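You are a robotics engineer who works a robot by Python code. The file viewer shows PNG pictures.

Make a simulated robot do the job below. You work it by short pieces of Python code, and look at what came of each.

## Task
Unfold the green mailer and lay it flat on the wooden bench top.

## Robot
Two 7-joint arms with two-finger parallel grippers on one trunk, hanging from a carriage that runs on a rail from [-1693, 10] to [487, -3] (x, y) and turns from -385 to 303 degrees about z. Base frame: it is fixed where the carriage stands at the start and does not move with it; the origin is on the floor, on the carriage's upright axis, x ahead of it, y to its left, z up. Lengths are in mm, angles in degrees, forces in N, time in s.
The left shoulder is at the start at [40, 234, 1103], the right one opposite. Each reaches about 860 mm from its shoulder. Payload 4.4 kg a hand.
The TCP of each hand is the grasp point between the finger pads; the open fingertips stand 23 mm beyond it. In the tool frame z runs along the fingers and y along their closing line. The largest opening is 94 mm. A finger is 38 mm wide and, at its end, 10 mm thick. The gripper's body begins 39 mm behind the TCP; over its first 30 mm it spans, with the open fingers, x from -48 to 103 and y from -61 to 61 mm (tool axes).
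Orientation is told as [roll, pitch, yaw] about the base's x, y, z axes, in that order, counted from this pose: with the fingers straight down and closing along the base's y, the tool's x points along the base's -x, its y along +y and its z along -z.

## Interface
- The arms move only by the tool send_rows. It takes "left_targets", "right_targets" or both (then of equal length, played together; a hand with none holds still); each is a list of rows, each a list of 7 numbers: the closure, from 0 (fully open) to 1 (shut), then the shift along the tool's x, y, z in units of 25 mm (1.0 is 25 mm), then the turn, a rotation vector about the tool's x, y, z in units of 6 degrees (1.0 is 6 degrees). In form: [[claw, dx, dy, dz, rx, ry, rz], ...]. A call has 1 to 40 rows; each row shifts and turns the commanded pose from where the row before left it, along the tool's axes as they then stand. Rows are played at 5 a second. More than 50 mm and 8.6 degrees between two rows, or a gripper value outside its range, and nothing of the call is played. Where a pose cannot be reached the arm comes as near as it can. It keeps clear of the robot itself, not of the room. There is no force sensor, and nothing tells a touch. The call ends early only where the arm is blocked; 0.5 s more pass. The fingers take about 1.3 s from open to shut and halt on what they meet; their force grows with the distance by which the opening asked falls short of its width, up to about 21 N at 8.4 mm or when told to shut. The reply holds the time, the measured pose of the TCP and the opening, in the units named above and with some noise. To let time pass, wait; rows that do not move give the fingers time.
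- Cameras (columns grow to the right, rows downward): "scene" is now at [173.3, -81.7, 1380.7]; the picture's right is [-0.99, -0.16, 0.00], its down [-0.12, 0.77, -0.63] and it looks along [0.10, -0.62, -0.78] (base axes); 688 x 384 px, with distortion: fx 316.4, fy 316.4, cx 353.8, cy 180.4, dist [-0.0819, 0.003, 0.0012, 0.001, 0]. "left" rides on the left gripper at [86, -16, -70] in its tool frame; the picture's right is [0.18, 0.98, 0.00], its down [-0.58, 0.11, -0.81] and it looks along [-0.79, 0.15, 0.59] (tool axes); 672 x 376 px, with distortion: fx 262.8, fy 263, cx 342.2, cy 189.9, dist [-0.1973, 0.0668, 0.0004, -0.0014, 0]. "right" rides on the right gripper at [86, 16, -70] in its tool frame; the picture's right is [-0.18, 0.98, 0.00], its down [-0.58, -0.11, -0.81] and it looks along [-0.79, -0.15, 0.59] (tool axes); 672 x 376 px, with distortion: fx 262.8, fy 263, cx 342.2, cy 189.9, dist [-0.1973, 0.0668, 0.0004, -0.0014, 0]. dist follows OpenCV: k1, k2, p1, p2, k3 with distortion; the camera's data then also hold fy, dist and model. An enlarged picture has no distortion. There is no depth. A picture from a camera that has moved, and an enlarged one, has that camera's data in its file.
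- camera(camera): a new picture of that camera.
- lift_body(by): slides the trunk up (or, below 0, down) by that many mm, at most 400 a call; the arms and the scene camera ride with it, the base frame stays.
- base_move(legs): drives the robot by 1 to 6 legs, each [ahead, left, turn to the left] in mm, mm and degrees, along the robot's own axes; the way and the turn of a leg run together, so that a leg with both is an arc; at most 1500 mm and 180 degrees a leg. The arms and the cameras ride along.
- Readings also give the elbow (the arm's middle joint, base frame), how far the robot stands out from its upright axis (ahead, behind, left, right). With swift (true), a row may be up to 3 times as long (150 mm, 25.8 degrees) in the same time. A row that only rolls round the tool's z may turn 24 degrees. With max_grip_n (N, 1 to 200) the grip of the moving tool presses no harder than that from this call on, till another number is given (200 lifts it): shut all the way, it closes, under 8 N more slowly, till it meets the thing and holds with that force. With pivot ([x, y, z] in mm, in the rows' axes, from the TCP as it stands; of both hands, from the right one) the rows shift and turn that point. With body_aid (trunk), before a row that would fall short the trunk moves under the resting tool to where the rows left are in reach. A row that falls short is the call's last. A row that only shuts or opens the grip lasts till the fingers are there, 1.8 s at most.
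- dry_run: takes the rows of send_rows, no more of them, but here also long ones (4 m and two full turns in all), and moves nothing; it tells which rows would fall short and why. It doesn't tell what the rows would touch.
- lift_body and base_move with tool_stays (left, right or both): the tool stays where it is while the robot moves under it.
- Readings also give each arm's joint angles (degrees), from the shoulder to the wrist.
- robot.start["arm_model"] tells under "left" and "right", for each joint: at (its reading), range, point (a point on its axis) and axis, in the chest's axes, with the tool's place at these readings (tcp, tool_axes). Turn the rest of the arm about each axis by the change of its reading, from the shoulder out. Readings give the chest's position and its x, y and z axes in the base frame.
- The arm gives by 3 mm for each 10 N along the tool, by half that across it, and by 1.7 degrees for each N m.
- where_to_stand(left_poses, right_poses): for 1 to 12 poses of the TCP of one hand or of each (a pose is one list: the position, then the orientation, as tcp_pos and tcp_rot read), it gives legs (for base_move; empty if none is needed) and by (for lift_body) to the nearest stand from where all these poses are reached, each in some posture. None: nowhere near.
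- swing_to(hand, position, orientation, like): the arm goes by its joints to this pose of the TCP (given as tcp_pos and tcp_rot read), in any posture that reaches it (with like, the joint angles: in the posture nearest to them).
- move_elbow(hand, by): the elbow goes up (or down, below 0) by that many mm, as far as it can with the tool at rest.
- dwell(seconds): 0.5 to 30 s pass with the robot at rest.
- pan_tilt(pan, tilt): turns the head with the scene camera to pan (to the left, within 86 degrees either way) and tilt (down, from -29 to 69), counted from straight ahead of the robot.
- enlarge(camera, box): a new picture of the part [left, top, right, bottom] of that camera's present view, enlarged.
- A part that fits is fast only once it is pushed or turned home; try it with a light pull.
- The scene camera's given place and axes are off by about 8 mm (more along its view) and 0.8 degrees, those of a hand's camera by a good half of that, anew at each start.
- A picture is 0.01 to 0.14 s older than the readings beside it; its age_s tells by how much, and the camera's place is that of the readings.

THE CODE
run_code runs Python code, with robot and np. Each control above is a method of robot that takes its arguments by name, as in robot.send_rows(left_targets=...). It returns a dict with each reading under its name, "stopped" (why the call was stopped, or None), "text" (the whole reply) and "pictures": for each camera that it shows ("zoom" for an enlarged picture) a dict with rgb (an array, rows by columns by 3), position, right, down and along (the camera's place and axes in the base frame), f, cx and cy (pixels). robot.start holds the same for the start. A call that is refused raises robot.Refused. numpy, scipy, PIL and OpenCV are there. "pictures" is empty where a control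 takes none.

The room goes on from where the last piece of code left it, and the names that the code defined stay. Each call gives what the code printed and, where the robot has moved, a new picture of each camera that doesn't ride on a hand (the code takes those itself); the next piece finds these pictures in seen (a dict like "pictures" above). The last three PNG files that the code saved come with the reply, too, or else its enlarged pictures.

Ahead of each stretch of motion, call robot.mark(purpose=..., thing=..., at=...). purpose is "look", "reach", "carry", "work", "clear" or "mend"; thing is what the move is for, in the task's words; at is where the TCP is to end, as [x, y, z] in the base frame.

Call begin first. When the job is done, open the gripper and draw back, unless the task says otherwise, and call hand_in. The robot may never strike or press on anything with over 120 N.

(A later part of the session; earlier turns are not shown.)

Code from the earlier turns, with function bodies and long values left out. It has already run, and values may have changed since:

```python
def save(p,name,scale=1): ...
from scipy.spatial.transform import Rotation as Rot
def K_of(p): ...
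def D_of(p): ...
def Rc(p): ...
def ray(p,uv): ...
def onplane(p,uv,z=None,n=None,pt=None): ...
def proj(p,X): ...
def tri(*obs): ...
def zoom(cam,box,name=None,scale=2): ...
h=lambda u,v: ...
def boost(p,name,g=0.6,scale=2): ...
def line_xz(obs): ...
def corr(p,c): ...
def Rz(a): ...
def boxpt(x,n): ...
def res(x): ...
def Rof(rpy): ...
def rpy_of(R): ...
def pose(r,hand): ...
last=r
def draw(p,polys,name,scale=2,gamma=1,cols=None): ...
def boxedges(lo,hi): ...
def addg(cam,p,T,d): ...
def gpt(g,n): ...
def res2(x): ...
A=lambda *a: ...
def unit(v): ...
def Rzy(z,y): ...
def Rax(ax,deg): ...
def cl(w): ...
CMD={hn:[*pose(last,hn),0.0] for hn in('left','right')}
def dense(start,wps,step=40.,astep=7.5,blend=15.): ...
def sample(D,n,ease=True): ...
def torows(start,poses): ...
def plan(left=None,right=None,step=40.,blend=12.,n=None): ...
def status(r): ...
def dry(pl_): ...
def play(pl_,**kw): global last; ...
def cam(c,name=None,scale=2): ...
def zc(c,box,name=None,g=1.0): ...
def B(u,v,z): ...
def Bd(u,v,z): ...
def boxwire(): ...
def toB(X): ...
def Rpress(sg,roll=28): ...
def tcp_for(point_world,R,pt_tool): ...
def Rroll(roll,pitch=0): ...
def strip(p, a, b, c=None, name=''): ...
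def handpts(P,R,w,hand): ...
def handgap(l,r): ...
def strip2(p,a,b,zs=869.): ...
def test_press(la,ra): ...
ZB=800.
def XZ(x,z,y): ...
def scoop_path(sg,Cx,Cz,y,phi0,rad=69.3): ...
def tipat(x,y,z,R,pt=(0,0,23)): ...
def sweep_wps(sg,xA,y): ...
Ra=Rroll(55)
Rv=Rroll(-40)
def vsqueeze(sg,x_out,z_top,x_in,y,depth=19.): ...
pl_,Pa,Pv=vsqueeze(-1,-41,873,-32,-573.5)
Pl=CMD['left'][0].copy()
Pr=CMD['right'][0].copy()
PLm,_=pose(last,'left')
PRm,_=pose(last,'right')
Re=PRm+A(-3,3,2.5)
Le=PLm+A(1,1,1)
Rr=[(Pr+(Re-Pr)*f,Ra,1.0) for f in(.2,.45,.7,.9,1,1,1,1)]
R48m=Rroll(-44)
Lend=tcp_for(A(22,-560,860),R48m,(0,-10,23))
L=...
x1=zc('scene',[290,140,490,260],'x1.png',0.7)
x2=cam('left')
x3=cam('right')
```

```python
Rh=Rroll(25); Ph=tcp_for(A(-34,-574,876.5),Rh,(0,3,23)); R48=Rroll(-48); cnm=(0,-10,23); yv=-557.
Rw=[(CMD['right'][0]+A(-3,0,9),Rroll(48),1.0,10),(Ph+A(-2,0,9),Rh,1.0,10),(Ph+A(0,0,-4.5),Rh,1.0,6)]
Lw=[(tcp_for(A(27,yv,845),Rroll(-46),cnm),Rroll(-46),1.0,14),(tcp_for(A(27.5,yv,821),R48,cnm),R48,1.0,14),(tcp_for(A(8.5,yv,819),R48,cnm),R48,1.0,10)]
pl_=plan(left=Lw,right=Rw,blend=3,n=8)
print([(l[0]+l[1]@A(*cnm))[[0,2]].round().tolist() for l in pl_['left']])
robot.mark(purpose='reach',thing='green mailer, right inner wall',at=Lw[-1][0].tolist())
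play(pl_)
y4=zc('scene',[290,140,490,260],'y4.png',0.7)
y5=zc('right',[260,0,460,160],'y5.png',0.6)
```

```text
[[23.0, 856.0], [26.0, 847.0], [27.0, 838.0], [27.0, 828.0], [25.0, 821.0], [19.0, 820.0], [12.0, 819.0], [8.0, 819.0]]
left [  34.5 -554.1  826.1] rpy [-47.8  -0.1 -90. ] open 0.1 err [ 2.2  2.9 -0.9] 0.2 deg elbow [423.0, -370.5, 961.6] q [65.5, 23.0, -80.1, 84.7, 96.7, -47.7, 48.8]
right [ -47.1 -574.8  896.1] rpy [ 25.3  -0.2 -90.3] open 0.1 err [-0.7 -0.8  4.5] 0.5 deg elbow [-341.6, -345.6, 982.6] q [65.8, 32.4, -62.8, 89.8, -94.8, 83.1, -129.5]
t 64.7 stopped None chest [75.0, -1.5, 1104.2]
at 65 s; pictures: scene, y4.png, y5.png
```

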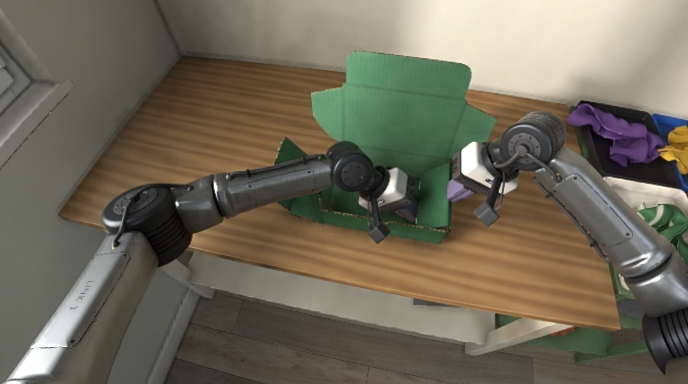

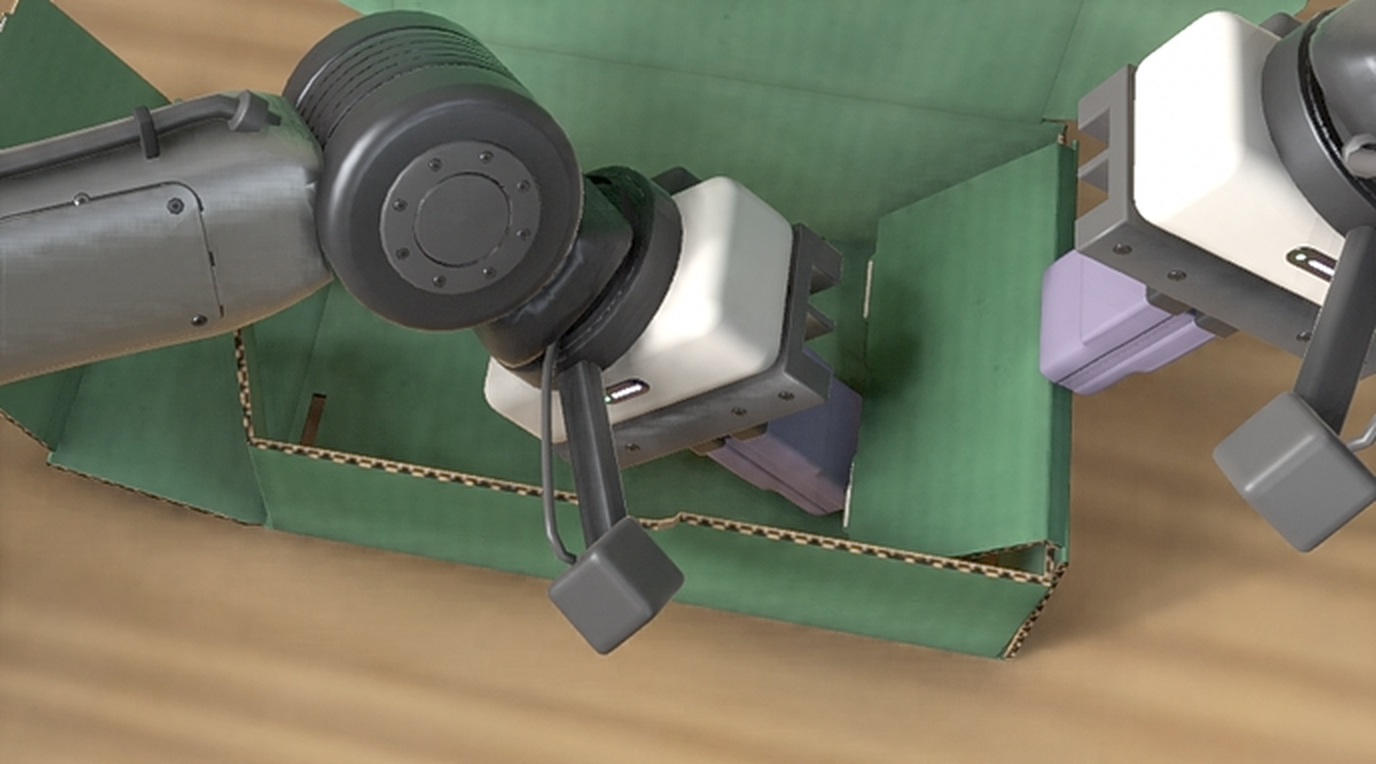

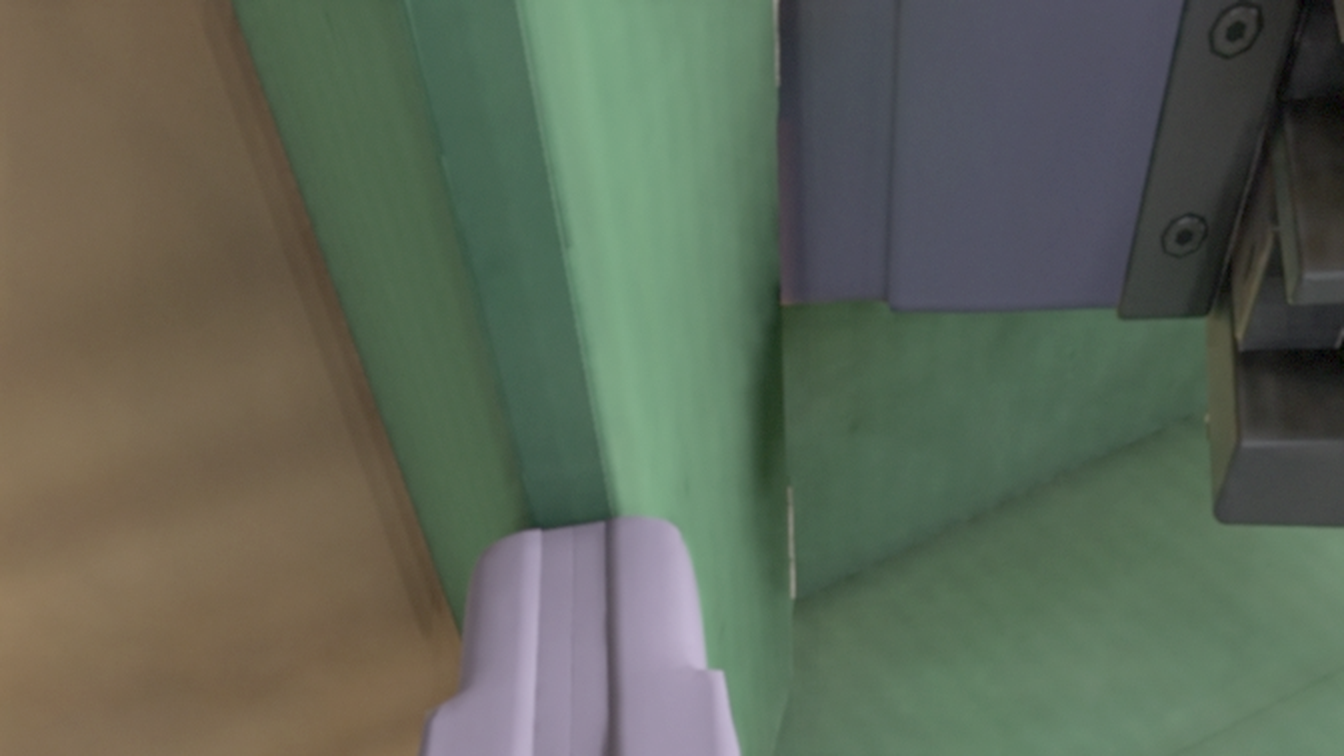

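```python
L=scoop_path(-1,-36.5,874,yv,48,rad=68.6)
robot.mark(purpose='work',thing='green mailer, right inner wall',at=L[-1][0].tolist())
play({'left':L})
z7=zc('scene',[290,130,500,260],'z7.png',0.7)
z8=cam('left'); boost(z8,'z8.png',0.6)
```

```text
left [  15.3 -555.7  924.6] rpy [-45.9  -0.2 -89.9] open 0.1 err [-0.3  1.3  1.1] 0.2 deg elbow [415.7, -392.2, 1016.6] q [75.1, 21.8, -78.9, 88.6, 97.5, -53.7, 59.3]
right [ -49.4 -574.5  898. ] rpy [ 25.   -0.1 -90.3] open 0.1 err [-3.  -0.5  6.4] 0.3 deg elbow [-343.4, -344.8, 982.8] q [66.1, 32.6, -62.7, 89.9, -94.6, 83.5, -129.4]
t 67.4 stopped None chest [74.7, -1.0, 1103.6]
at 68 s; pictures: scene, z7.png, z8.png
```

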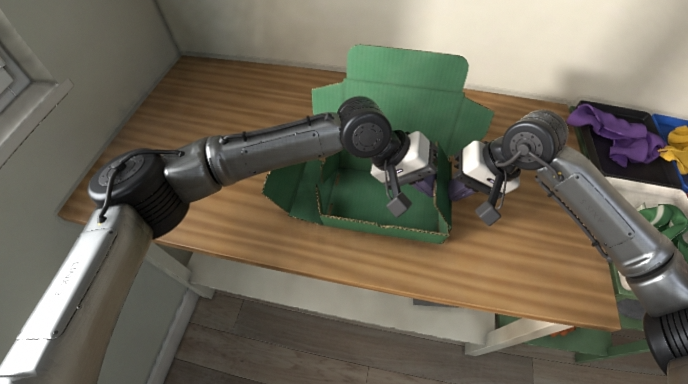

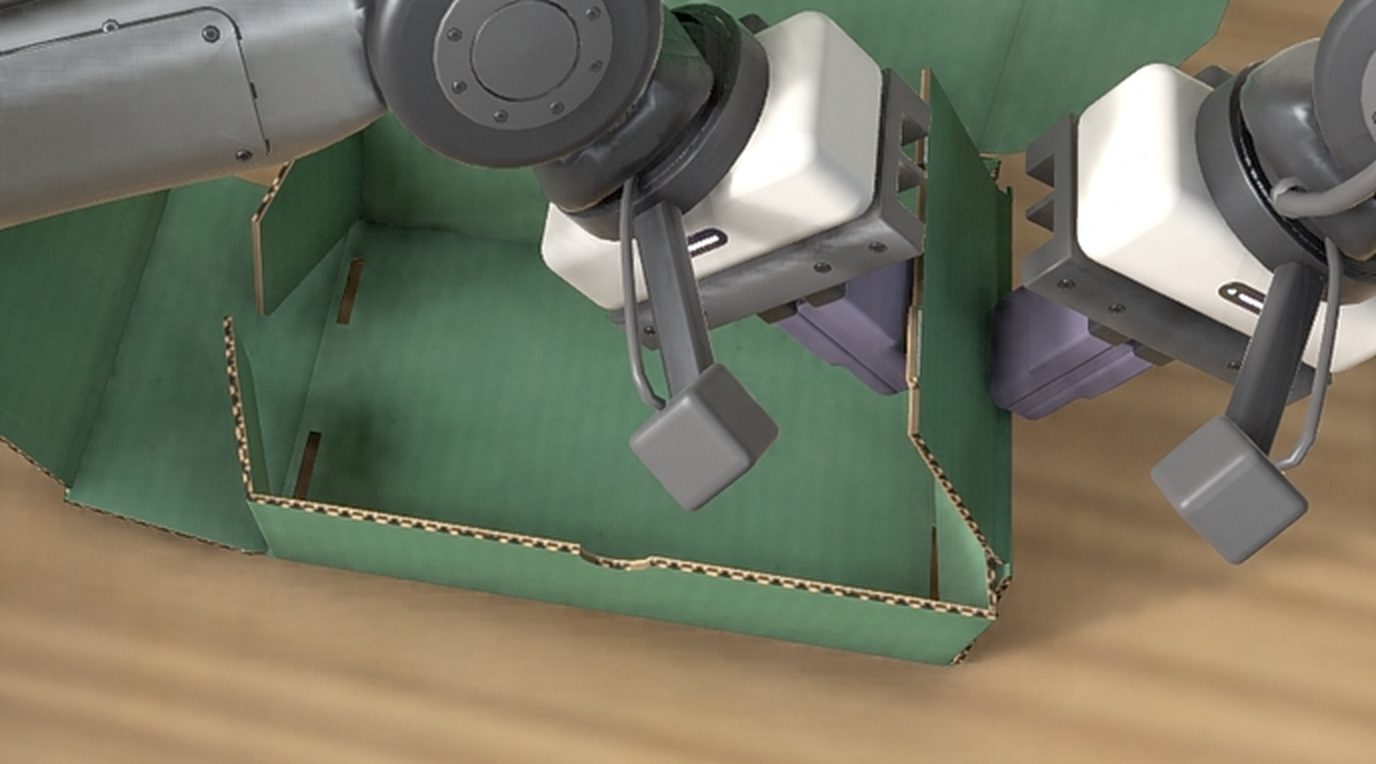

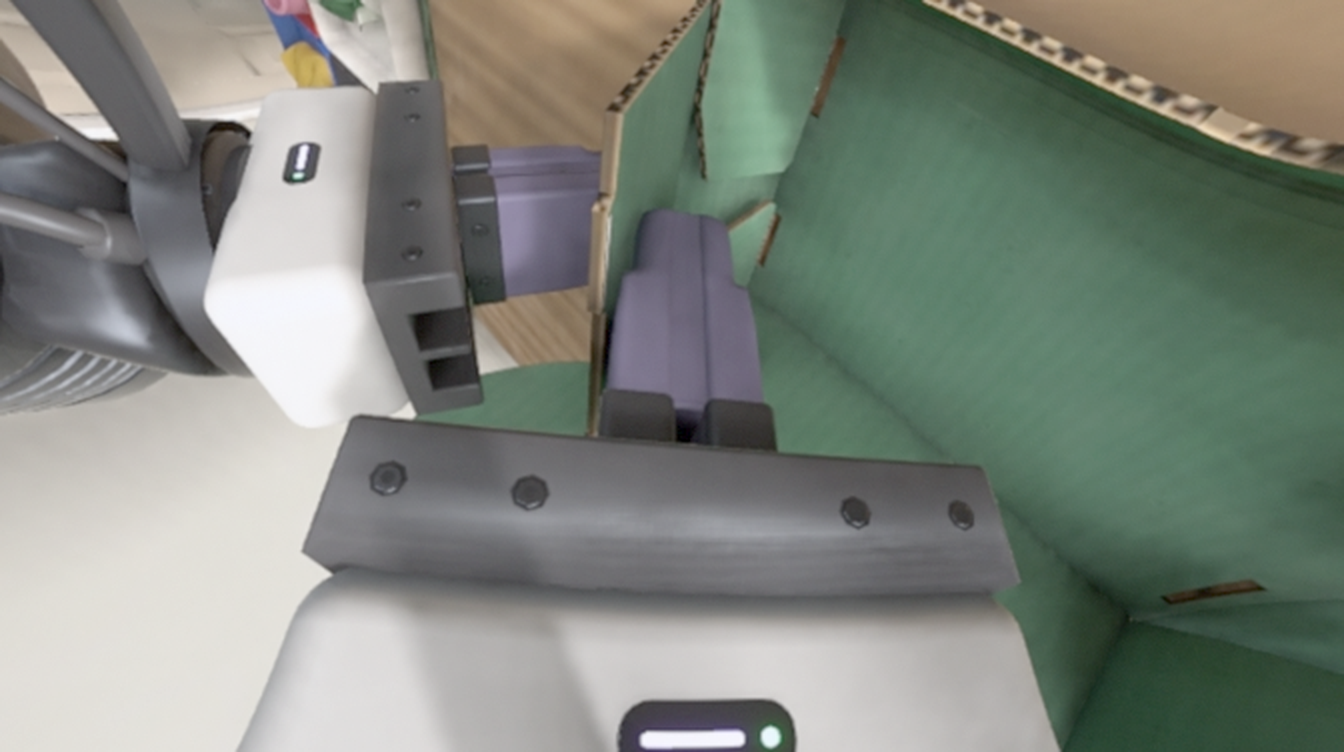

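```python
def ftip(sg,x,y,z,roll,w,which='outer'):
    """pose with a finger's pad tip edge at (x,y,z); sg=+1 left side, roll>0 = tool points inward"""
    R=Rroll(-sg*roll); s_=sg if which=='outer' else -sg
    return (tcp_for(A(x,y,z),R,(0,s_*w/2,23)),R,cl(w))
Rf=Rroll(-20); Pf=tipat(95,-566,802,Rf,(0,9.5,22.5))
Lw=[(CMD['left'][0]+A(8,0,0),Rroll(-45),1.0,6),(CMD['left'][0]+A(50,-3,-15),Rroll(-36),1.0,25),(Pf+A(3,0,25),Rf,1.0,25),(Pf+A(0,0,-5),Rf,1.0,12)]
Rw=[ftip(-1,-52,-575,893,25,0)+(14,),ftip(-1,-74,-575,925,20,0)+(22,),ftip(-1,-76,-575,950,15,25)+(22,),ftip(-1,-76,-575,942,13,80)+(22,)]
pl_=plan(left=Lw,right=Rw,blend=4)
for l,r_ in zip(pl_['left'],pl_['right']):
    w=94*(1-r_[2]); print((l[0]+l[1]@A(0,0,23))[[0,2]],(r_[0]+r_[1]@A(0,-w/2,23))[[0,2]],(r_[0]+r_[1]@A(0,w/2+10,23))[[0,2]],round(w),round(handgap(l,r_)))
```

```text
[  1.9 907.4] [-40.6 876.4] [-31.5 880.6] 0 34
[  8.3 906.4] [-48.3 887.6] [-39.2 891.8] 0 46
[ 31.2 897.9] [-58.4 902.3] [-49.2 906.3] 0 73
[ 52.9 887.5] [-70.6 920.2] [-61.2 923.7] 0 105
[ 66.1 866.7] [-74.8 935.9] [-54.6 942.4] 11 112
[ 79.  845.6] [-75.1 948.5] [-39.9 958. ] 26 109
[ 88.2 827.1] [-75.9 947.3] [-25.8 960.2] 42 106
[ 87.5 816.2] [-75.9 945.1] [-10.8 961.1] 57 95
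[ 86.4 805.3] [-76. 943.] [  4.2 961.9] 72 81
[ 85.9 799.8] [-76. 942.] [ 11.7 962.2] 80 73
at 68 s; pictures: none, as the robot has not moved
```

```python
robot.mark(purpose='reach',thing='green mailer, right side flap',at=Rw[-1][0].tolist())
play(pl_)
aa1=zc('scene',[290,120,520,270],'aa1.png',0.7)
aa2=cam('right'); boost(aa2,'aa2.png',0.6)
aa3=cam('left'); boost(aa3,'aa3.png',0.6)
```

```text
left [  93.2 -567.3  825.9] rpy [-20.   -0.1 -89.9] open 0.1 err [-0.6 -1.3  4.5] 0.1 deg elbow [421.2, -393.4, 1022.0] q [77.3, 22.9, -90.8, 84.6, 88.4, -65.6, 60.6]
right [ -43.  -577.2  976. ] rpy [ 13.3  -0.3 -90.1] open 80.3 err [-0.8 -2.2  2.6] 0.4 deg elbow [-321.4, -369.4, 1041.5] q [77.4, 28.9, -65.5, 89.1, -94.6, 96.7, -123.0]
t 69.9 stopped None chest [75.2, -0.2, 1102.4]
at 70 s; pictures: scene, aa1.png, aa2.png, aa3.png
```

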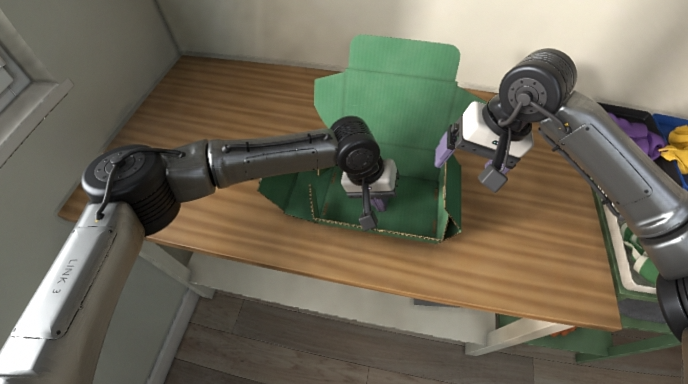

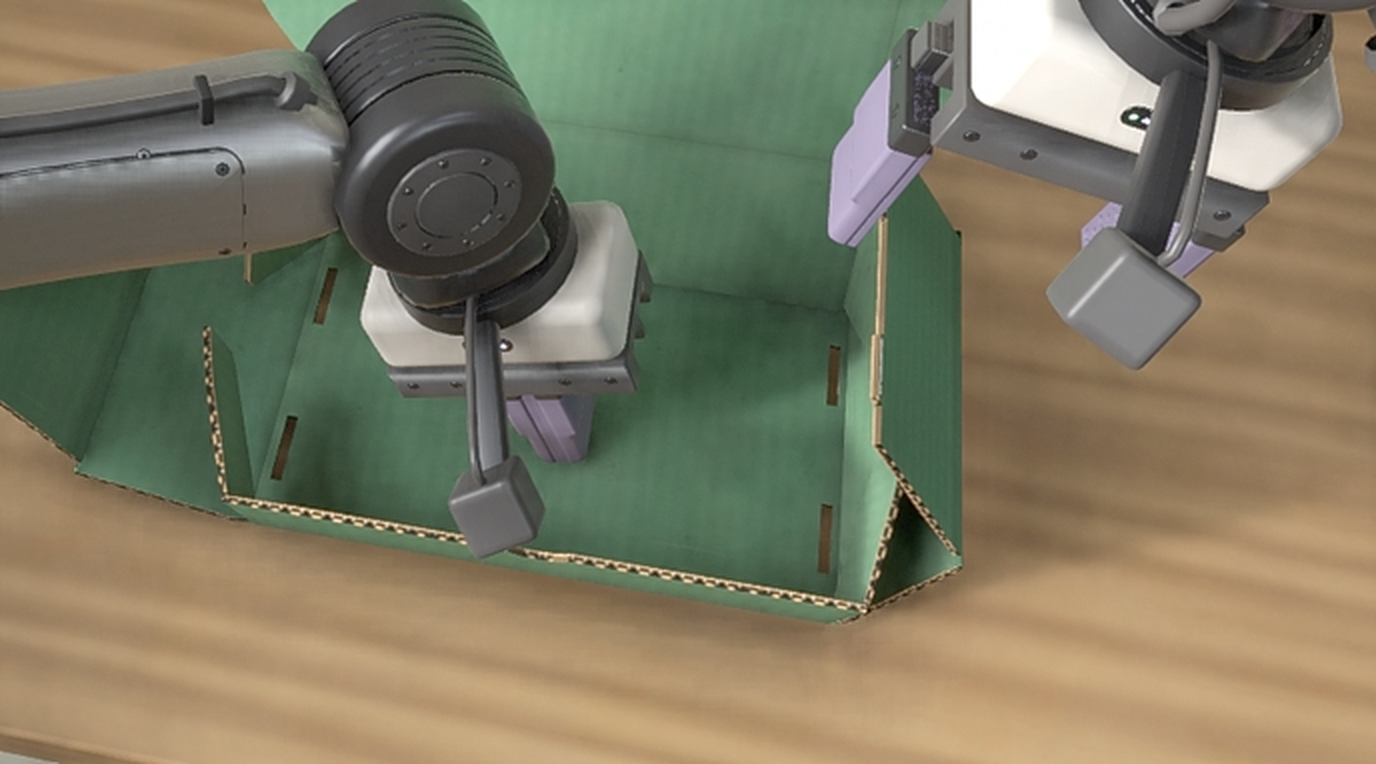

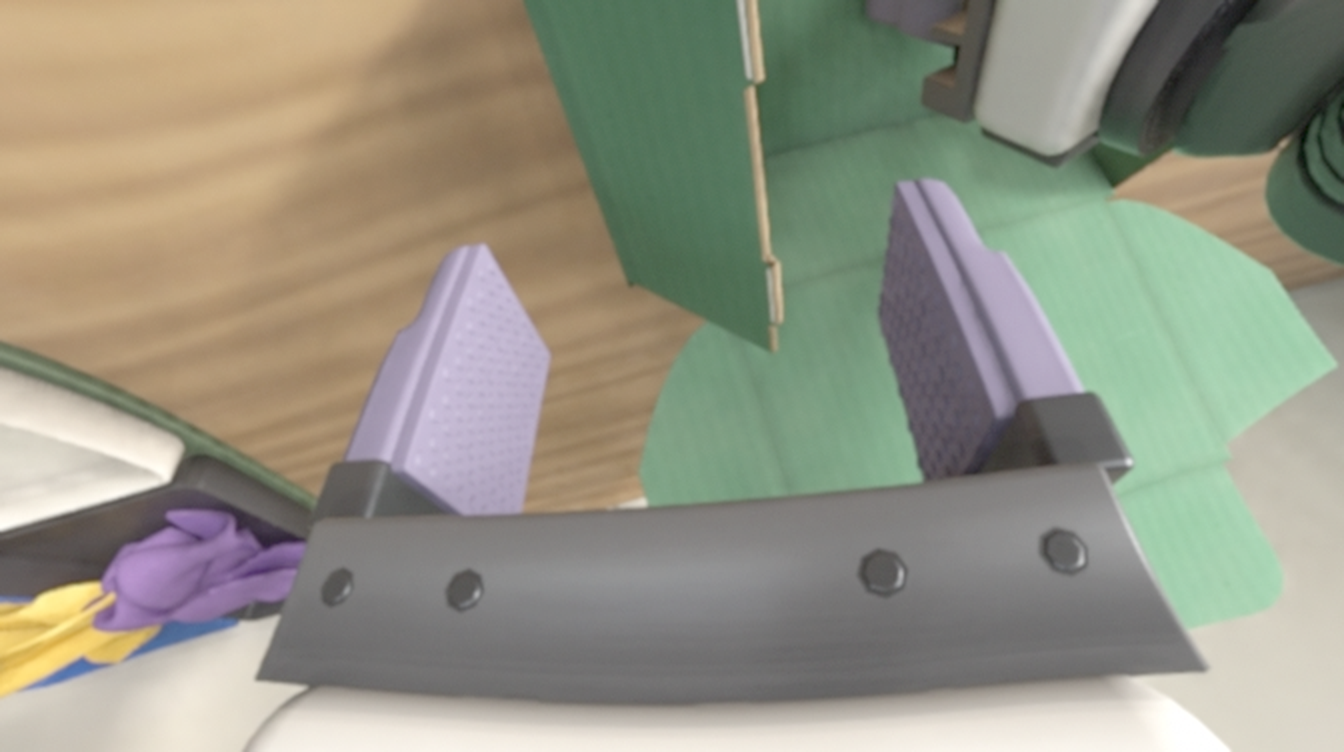

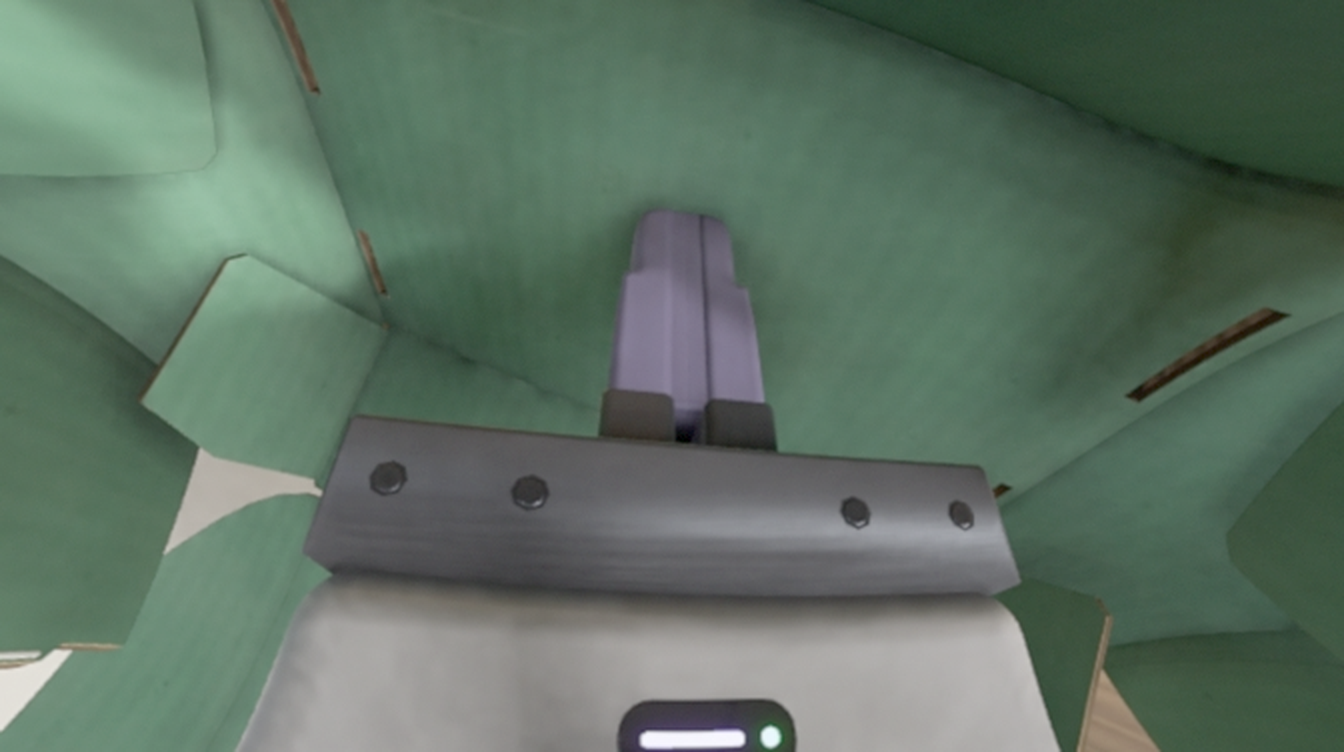

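```python
print('tab',*tri((aa1,h(877,338)),(aa2,h(756,82))))
print('B rear',*tri((aa1,h(961,232)),(aa2,h(630,286))))
for n,q,yy in(('B',(962,567),-501),('C',(958,556),-506),('E',(877,446),-506),('A',(835,623),-501.5)): print(n,onplane(aa1,h(*q),n=[0,1,0],pt=[0,yy,0]))
print('E rear',onplane(aa2,h(776,350),n=[0,1,0],pt=[0,-646,0]))
print('slots',[onplane(aa1,h(*q),802) for q in((824,572),(834,346),(278,478),(332,269))])
```

```text
tab [ -12.  -548.   928.6] [0.4, 0.4]
B rear [ -56.8 -650.1  864.7] [0.1, 0.1]
B [ -58.2 -501.   864.2]
C [ -57.2 -506.   862.4]
E [ -13.8 -506.   927.7]
A [ -27.6 -501.5  798.8]
E rear [ -11.4 -646.   924.2]
slots [array([ -21.7, -520.8,  802. ]), array([ -20.2, -628.3,  802. ]), array([ 200.1, -520.2,  802. ]), array([ 202.1, -627. ,  802. ])]
at 70 s; pictures: none, as the robot has not moved
```

```python
BC=A(90,-574,ZB)
AM=robot.start['arm_model']
def fk(hand,q,chestP,chestR):
    m=AM[hand]; T=np.eye(4); pts=[]
    for i in range(7):
        ax=unit(m['axis'][i]); p=A(*m['point'][i]); pts.append((T@np.r_[p,1])[:3])
        R=Rax(ax,q[i]-m['at'][i]); M=np.eye(4); M[:3,:3]=R; M[:3,3]=p-R@p; T=T@M
    P=(T@np.r_[m['tcp'],1])[:3]; R=T[:3,:3]@np.array(m['tool_axes']).T
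    return chestP+chestR@P,chestR@R,np.array(pts)@chestR.T+chestP
def chest(r): return np.array(r['chest position']),np.array(r['chest axes']).T
def ik_track(hand,poses,r=None):
    r=r or last; q=np.array(r[hand+'_joint angles'],float); cP,cR=chest(r); out=[]; rg=np.array(AM[hand]['range'])
    for P,R,*_ in poses:
        for it in range(12):
            p,Rr_,pts=fk(hand,q,cP,cR); e=np.r_[(P-p)/300,Rot.from_matrix(R@Rr_.T).as_rotvec()]
            if np.linalg.norm(e)<1e-4: break
            J=np.zeros((6,7))
            for i in range(7):
                dq=q.copy(); dq[i]+=0.01; p2,R2,_=fk(hand,dq,cP,cR); J[:,i]=np.r_[(p2-p)/300,Rot.from_matrix(R2@Rr_.T).as_rotvec()]/0.01
            q=np.clip(q+np.linalg.pinv(J)@e,rg[:,0],rg[:,1])
        out.append((q.copy(),pts[3],pts[5]))
    return out
print(fk('right',last['right_joint angles'],*chest(last))[0],last['right_tcp_pos'])
def wrench_pose(sg,xA,y,tho,thi,a=50.,dw=0.,off=0.):
    o=A(np.cos(np.radians(tho)),np.sin(np.radians(tho))); n=A(o[1],-o[0]); i=A(np.cos(np.radians(thi)),np.sin(np.radians(thi)))
    Tc=62*o+(1.2+off)*n; E=70*o+76*i; D=E-Tc; L=np.linalg.norm(D); psi=np.arccos(a/L)
    eps=np.degrees(np.arctan2(D[1],D[0])-psi); w=L*np.sin(psi)
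    return ftip(sg,xA+sg*Tc[0],y,801+Tc[1],90-eps,min(94,w+dw))
sg=-1;xA=-27.5;yy=-574.
W0=wrench_pose(sg,xA,yy,65,126,dw=8,off=4)
seq=[wrench_pose(sg,xA,yy,tho,thi) for tho,thi in((66,124),(74,116),(82,104),(88,90),(90,75),(90,60),(90,46))]
for p in [W0]+seq: print(p[0],rpy_of(p[1]).round(1),round(94*(1-p[2]),1),round(handgap(CMD['left'],p)))
up=(W0[0]-W0[1][:,2]*45,W0[1],cl(80),25)
pl_=plan(right=[up,W0+(16,)]+[p+(18,) for p in seq],blend=2)
dry(pl_)
for q,el,wr in ik_track('right',pl_['right'])[::3]: print(q,el,wr)
```

```text
[ -43.3 -575.5  976.4] [-43.0, -577.2, 976.0]
[ -31. -574.  890.] [ 20.8   0.  -90. ] 76.2 43
[ -32.9 -574.   890.7] [ 22.5   0.  -90. ] 64.3 50
[ -28.6 -574.   896.7] [ 30.   0. -90.] 66.1 49
[ -26.8 -574.   901.6] [ 40.7   0.  -90. ] 67.4 52
[ -28.8 -574.   903.7] [ 52.9   0.  -90. ] 67.6 61
[ -36.1 -574.   902.9] [ 66.   0. -90.] 66.8 77
[ -45.1 -574.   899.5] [ 79.2   0.  -90. ] 65.6 93
[ -50.9 -574.   830.5] [-91.4   0.   90. ] 63.9 93
Traceback (most recent call last):
  File "code63", line 36, in <module>
    dry(pl_)
    ~~~^^^^^
  File "code12", line 59, in dry
    r=robot.dry_run(**{hn+'_targets':torows(CMD[hn],ps) for hn,ps in pl_.items()}); print('DRY',len(list(pl_.values())[0]),'rows:',r['text']); return r
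Refused: the rows must be a list of 1 to 40 entries
at 70 s; pictures: none, as the robot has not moved
```

```python
RDN=Rzy((0,0,-1),(1,0,0))
def Rroll(roll,pitch=0,yaw=0): return Rz(yaw)@Rax((1,0,0),-pitch)@Rax((0,-1,0),roll)@RDN
print(rpy_of(Rroll(28)),rpy_of(Rroll(0,15)))
W0=wrench_pose(sg,xA,yy,65,126,dw=8,off=4)
seq=[wrench_pose(sg,xA,yy,tho,thi) for tho,thi in((66,124),(74,116),(82,104),(88,90),(90,75),(90,60),(90,46))]
up=(W0[0]-W0[1][:,2]*45,W0[1],cl(80),25)
pl_=plan(right=[up,W0+(16,)]+[p+(18,) for p in seq],blend=2)
dry(pl_)
for (q,el,wr),p in list(zip(ik_track('right',pl_['right']),pl_['right']))[::2]: print(rpy_of(p[1])[0].round(),q,el,wr)
```

```text
[ 28.   0. -90.] [  0. -15. -90.]
DRY 17 rows: every row is in reach
15.0 [  75.4   29.6  -65.1   89.5  -94.6   94.5 -123.9] [-323.5 -367.9 1029.5] [ -86.1 -574.7 1117.9]
21.0 [  69.9   31.1  -64.1   90.   -95.1   87.9 -126.6] [-332.4 -355.3 1000.3] [-100.3 -574.  1072.8]
21.0 [  67.8   29.9  -65.4   89.   -97.2   85.5 -126.9] [-325.1 -354.6  986.5] [ -89.6 -574.  1044.4]
29.0 [  64.9   31.1  -61.8   89.4  -93.5   80.9 -129.6] [-332.8 -345.4  973.7] [-107.8 -574.  1037.6]
42.0 [  59.9   32.5  -56.    89.3  -86.7   74.3 -135.1] [-341.9 -329.9  952. ] [-135.8 -574.  1021.9]
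55.0 [  54.    33.   -50.    88.3  -78.6   68.9 -142.7] [-346.6 -312.1  926.4] [-163.4 -574.   995.7]
68.0 [  47.7   32.4  -43.5   86.1  -69.2   66.  -152. ] [-344.6 -293.6  898.7] [-188.5 -574.   961.7]
82.0 [  41.8   30.   -37.    82.7  -59.6   66.1 -161.7] [-333.3 -276.9  870.3] [-206.8 -574.   922.2]
91.0 [  38.    27.2  -32.2   79.4  -52.8   67.9 -168.5] [-318.6 -266.6  850.3] [-214.4 -574.   890.3]
at 70 s; pictures: scene
```

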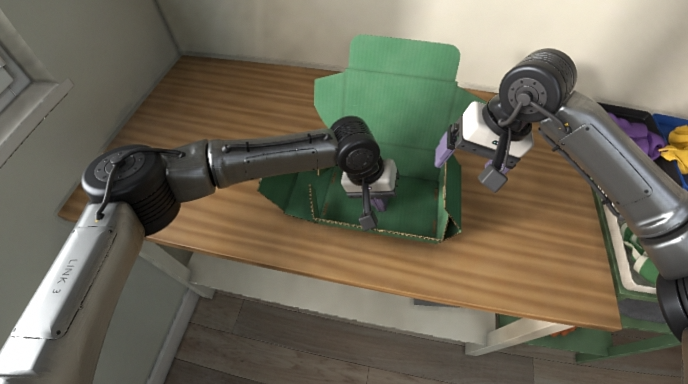

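```python
robot.mark(purpose='reach',thing='green mailer, right side flap',at=W0[0].tolist())
last=robot.move_elbow(hand='right',by=70); status(last)
for (q,el,wr),p in list(zip(ik_track('right',pl_['right']),pl_['right']))[::4]: print(rpy_of(p[1])[0].round(),q,el,wr)
play(plan(right=[up,W0+(16,)],blend=3))
ab1=zc('scene',[390,140,520,260],'ab1.png',0.7)
ab2=cam('right'); boost(ab2,'ab2.png',0.6)
```

```text
left [  93.2 -567.3  825.8] rpy [-20.   -0.1 -89.9] open 0.1 err [-0.6 -1.3  4.4] 0.1 deg elbow [420.0, -392.2, 1023.5] q [77.0, 22.8, -90.9, 84.4, 88.3, -65.4, 60.4]
right [ -42.9 -577.2  975.6] rpy [ 13.3  -0.2 -90.1] open 80.3 err [-0.7 -2.2  2.2] 0.4 deg elbow [-335.0, -373.0, 1105.7] q [89.5, 31.8, -84.8, 89.1, -83.4, 83.8, -123.3]
t 71.0 stopped None chest [76.0, -1.5, 1104.4]
15.0 [  87.7   32.8  -84.5   89.9  -83.4   81.6 -124. ] [-338.9 -368.6 1094.5] [ -86.1 -574.7 1117.9]
21.0 [  80.3   33.   -85.    89.3  -85.9   72.6 -126.5] [-340.  -363.8 1051.1] [ -89.6 -574.  1044.4]
42.0 [  71.9   37.2  -75.8   89.6  -74.7   61.7 -137.3] [-364.3 -340.1 1013.4] [-135.8 -574.  1021.9]
68.0 [  57.5   38.8  -61.9   86.3  -55.    55.6 -158.5] [-374.7 -305.4  950.8] [-188.5 -574.   961.7]
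91.0 [  41.2   31.5  -40.8   79.5  -44.7   63.5 -172. ] [-339.8 -272.5  872.2] [-214.4 -574.   890.3]
left [  93.2 -567.3  825.9] rpy [-20.   -0.1 -89.9] open 0.1 err [-0.6 -1.3  4.5] 0.1 deg elbow [420.0, -392.2, 1023.5] q [77.0, 22.8, -90.9, 84.4, 88.3, -65.4, 60.4]
right [ -32.7 -574.   890.3] rpy [ 20.9  -0.2 -90.1] open 76.2 err [-1.7  0.   0.3] 0.3 deg elbow [-339.0, -361.3, 1047.7] q [79.6, 32.9, -84.5, 89.3, -86.7, 72.5, -126.5]
t 73.2 stopped None chest [76.0, -1.4, 1104.3]
at 73 s; pictures: scene, ab1.png, ab2.png
```

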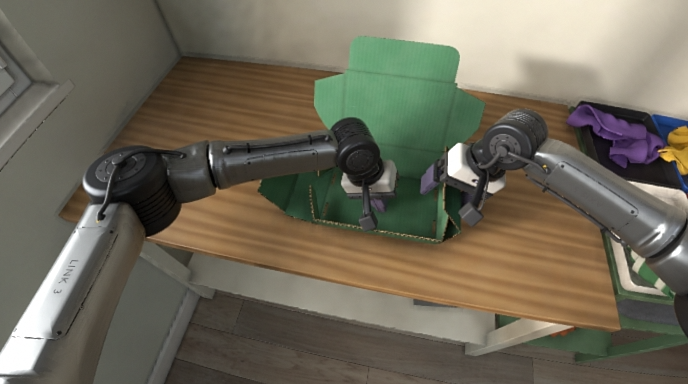

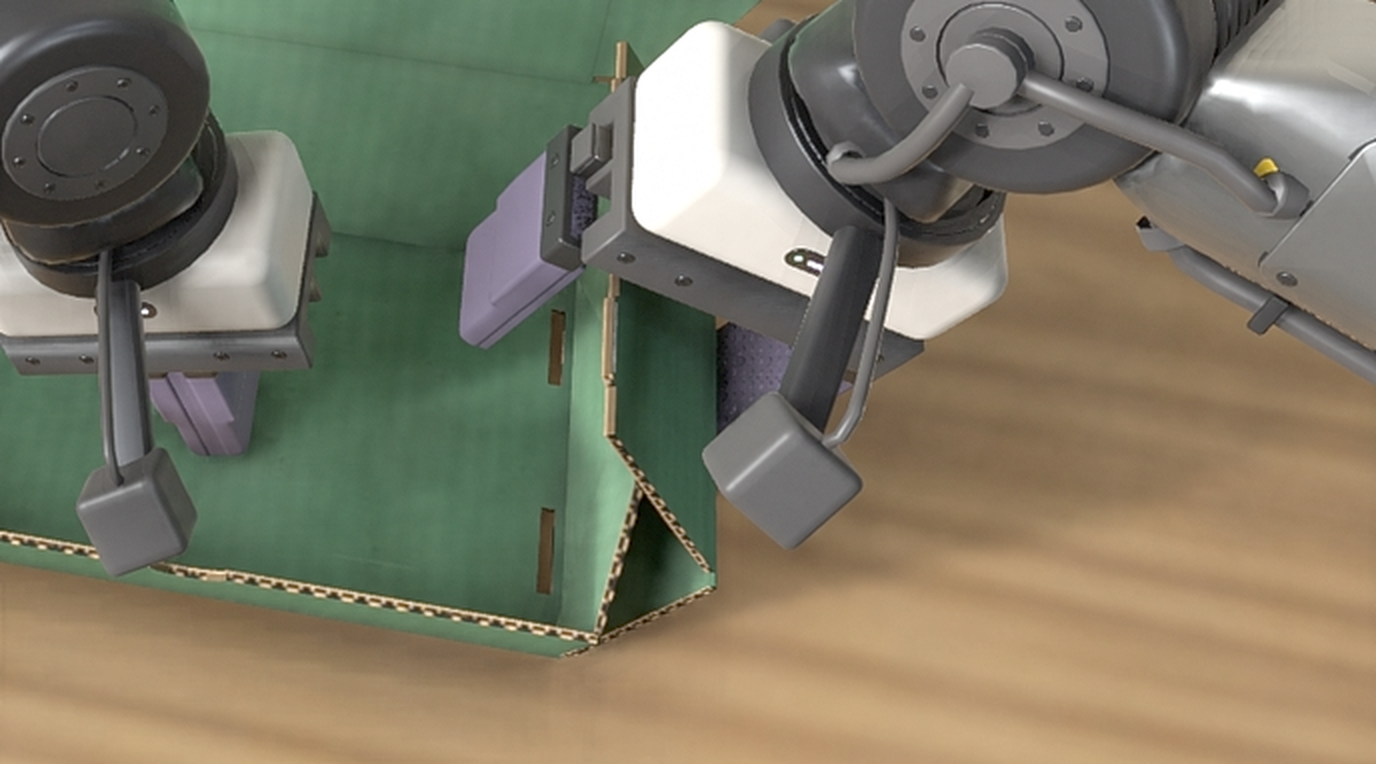

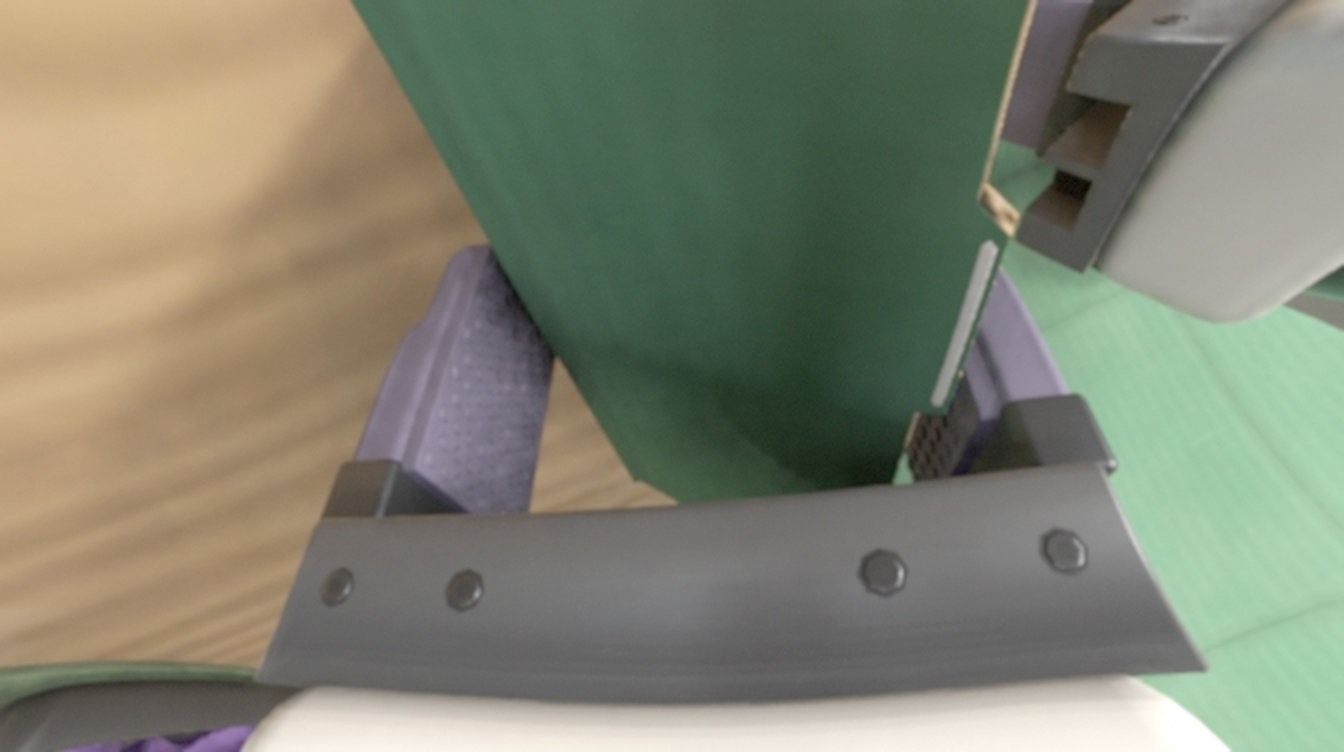

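```python
print(len(seq))
for p in seq: print(np.round(p[0],1), p[2])
print(CMD['left'][0],CMD['right'][0],CMD['right'][2])
p=zc('scene',[200,60,520,300],'s0.png',1.0)
```

```text
7
[ -32.9 -574.   890.7] 0.3154599772220751
[ -28.6 -574.   896.7] 0.29697401677486024
[ -26.8 -574.   901.6] 0.2834157678793875
[ -28.8 -574.   903.7] 0.2813780640313457
[ -36.1 -574.   902.9] 0.2888397563565098
[ -45.1 -574.   899.5] 0.30213034420908547
[ -52.5 -574.   894.4] 0.31969340999065043
[  93.8 -566.   821.4] [ -31. -574.  890.] 0.18962475016051217
at 73 s; pictures: s0.png
```

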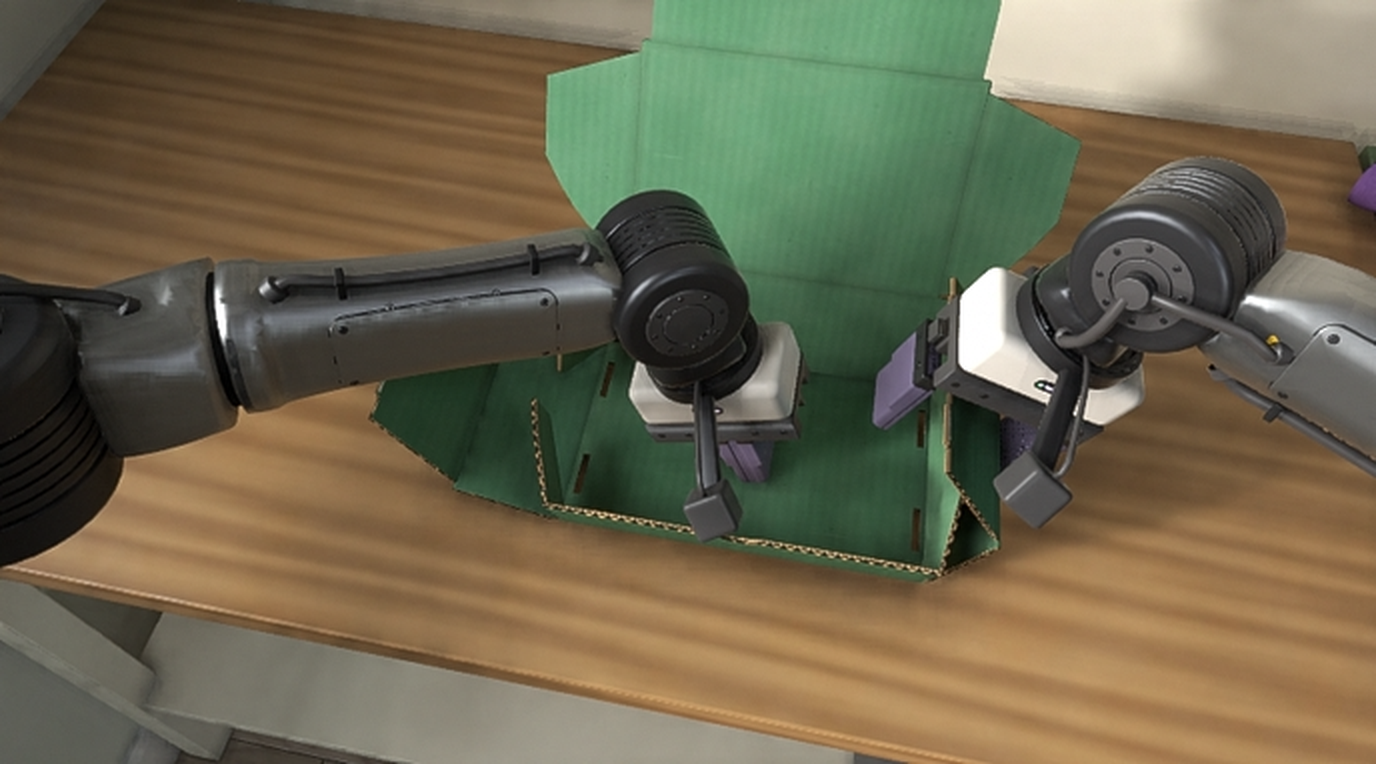

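```python
pl_=plan(right=[p+(18,) for p in seq],blend=2)
r=dry(pl_)
print(last['text'])
```

```text
DRY 12 rows: every row is in reach
time: 73.2
left_tcp_pos: [93.2, -567.3, 825.9]
left_tcp_rot: [-20.0, -0.1, -89.9]
left_opening: 0.1
left_joint angles: [77.0, 22.8, -90.9, 84.4, 88.3, -65.4, 60.4]
left_elbow: [420.0, -392.2, 1023.5]
right_tcp_pos: [-32.7, -574.0, 890.3]
right_tcp_rot: [20.9, -0.2, -90.1]
right_opening: 76.2
right_joint angles: [79.6, 32.9, -84.5, 89.3, -86.7, 72.5, -126.5]
right_elbow: [-339.0, -361.3, 1047.7]
right joints allow a turn about the tool's z of: [300.0, -40.0]
trunk travel left (down, up): [-400.0, 370.0]
robot x, y, heading: [75.3, -0.2, -90.7]
stands out: [628.0, 94.0, 419.0, 484.0]
chest position: [76.0, -1.4, 1104.3]
chest axes: [[-0.0112, -0.9999, 0.0005], [0.9999, -0.0112, 0.0002], [-0.0002, 0.0005, 1.0]]
head pan, tilt: [11.9, 55.9]
at 73 s; pictures: scene
```

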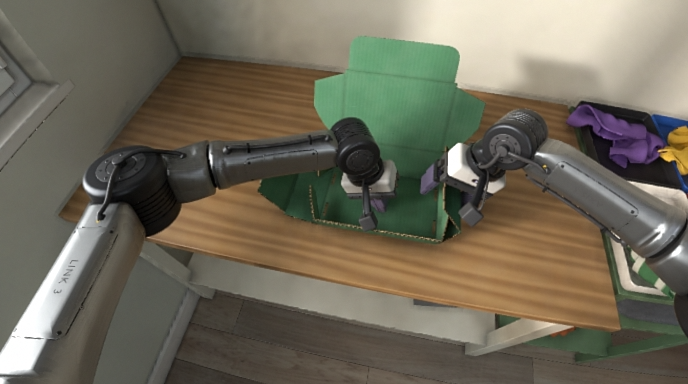

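```python
for (q,e,w),(P,R,c) in zip(ik_track('right',pl_['right']),pl_['right']):
    print(np.round(q),np.round(e),np.round(w),np.round(P),round(c,2), np.round(R[:,2],2))
```

```text
[  79.   33.  -84.   89.  -86.   72. -127.] [-341. -362. 1046.] [ -92. -574. 1041.] [ -32. -574.  890.] 0.27 [ 0.4  0.  -0.9]
[  77.   34.  -82.   90.  -83.   69. -129.] [-349. -356. 1038.] [-105. -574. 1038.] [ -30. -574.  895.] 0.3 [ 0.5  0.  -0.9]
[  75.   36.  -79.   90.  -80.   66. -133.] [-356. -349. 1027.] [-119. -574. 1033.] [ -28. -574.  899.] 0.29 [ 0.6  0.  -0.8]
[  72.   37.  -76.   90.  -76.   63. -136.] [-363. -341. 1014.] [-133. -574. 1024.] [ -27. -574.  902.] 0.28 [ 0.7  0.  -0.8]
[  69.   38.  -73.   89.  -72.   60. -141.] [-368. -333. 1000.] [-148. -574. 1012.] [ -28. -574.  903.] 0.28 [ 0.7  0.  -0.7]
[  65.   38.  -69.   89.  -67.   58. -146.] [-372. -324.  985.] [-161. -574.  998.] [ -30. -574.  904.] 0.28 [ 0.8  0.  -0.6]
[  62.   39.  -66.   88.  -61.   56. -152.] [-374. -315.  968.] [-175. -574.  981.] [ -33. -574.  903.] 0.29 [ 0.9  0.  -0.5]
[  58.   39.  -62.   86.  -56.   56. -158.] [-374. -306.  951.] [-187. -574.  964.] [ -37. -574.  902.] 0.29 [ 0.9  0.  -0.4]
[  54.   38.  -58.   85.  -50.   56. -164.] [-372. -297.  933.] [-198. -574.  944.] [ -42. -574.  901.] 0.3 [ 1.   0.  -0.3]
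[  50.   37.  -54.   83.  -45.   57. -169.] [-366. -289.  915.] [-207. -574.  923.] [ -46. -574.  899.] 0.31 [ 1.   0.  -0.1]
[  45.   34.  -47.   81.  -43.   61. -172.] [-353. -279.  890.] [-212. -574.  901.] [ -50. -574.  896.] 0.31 [ 1.  0. -0.]
[  41.   31.  -41.   79.  -45.   63. -172.] [-340. -272.  872.] [-214. -574.  890.] [ -52. -574.  894.] 0.32 [1. 0. 0.]
at 73 s; pictures: none, as the robot has not moved
```

```python
robot.mark(purpose='work',thing='right side flap of the green mailer',at=[float(v) for v in seq[-1][0]])
r=play(pl_)
print(r['right_elbow'],r['right_joint angles'])
p=zc('scene',[330,100,560,270],'s0.png',1.0)
pr=cam('right'); boost(pr,'r.png',0.7)
pl=cam('left'); boost(pl,'l.png',0.7)
```

```text
left [  93.1 -567.4  825.9] rpy [-19.9  -0.1 -89.9] open 0.1 err [-0.7 -1.4  4.5] 0.2 deg elbow [421.9, -391.8, 1023.4] q [77.2, 22.9, -90.8, 84.5, 88.4, -65.6, 60.5]
right [ -55.6 -575.1  896. ] rpy [ 91.5  -0.3 -90.2] open 78.0 err [-3.1 -1.1  1.6] 0.4 deg elbow [-339.1, -272.9, 870.8] q [41.3, 31.2, -40.1, 79.2, -45.2, 63.8, -172.6]
t 76.3 stopped None chest [74.4, -1.5, 1102.9]
[-339.1, -272.9, 870.8] [41.3, 31.2, -40.1, 79.2, -45.2, 63.8, -172.6]
at 77 s; pictures: scene, s0.png, r.png, l.png
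```

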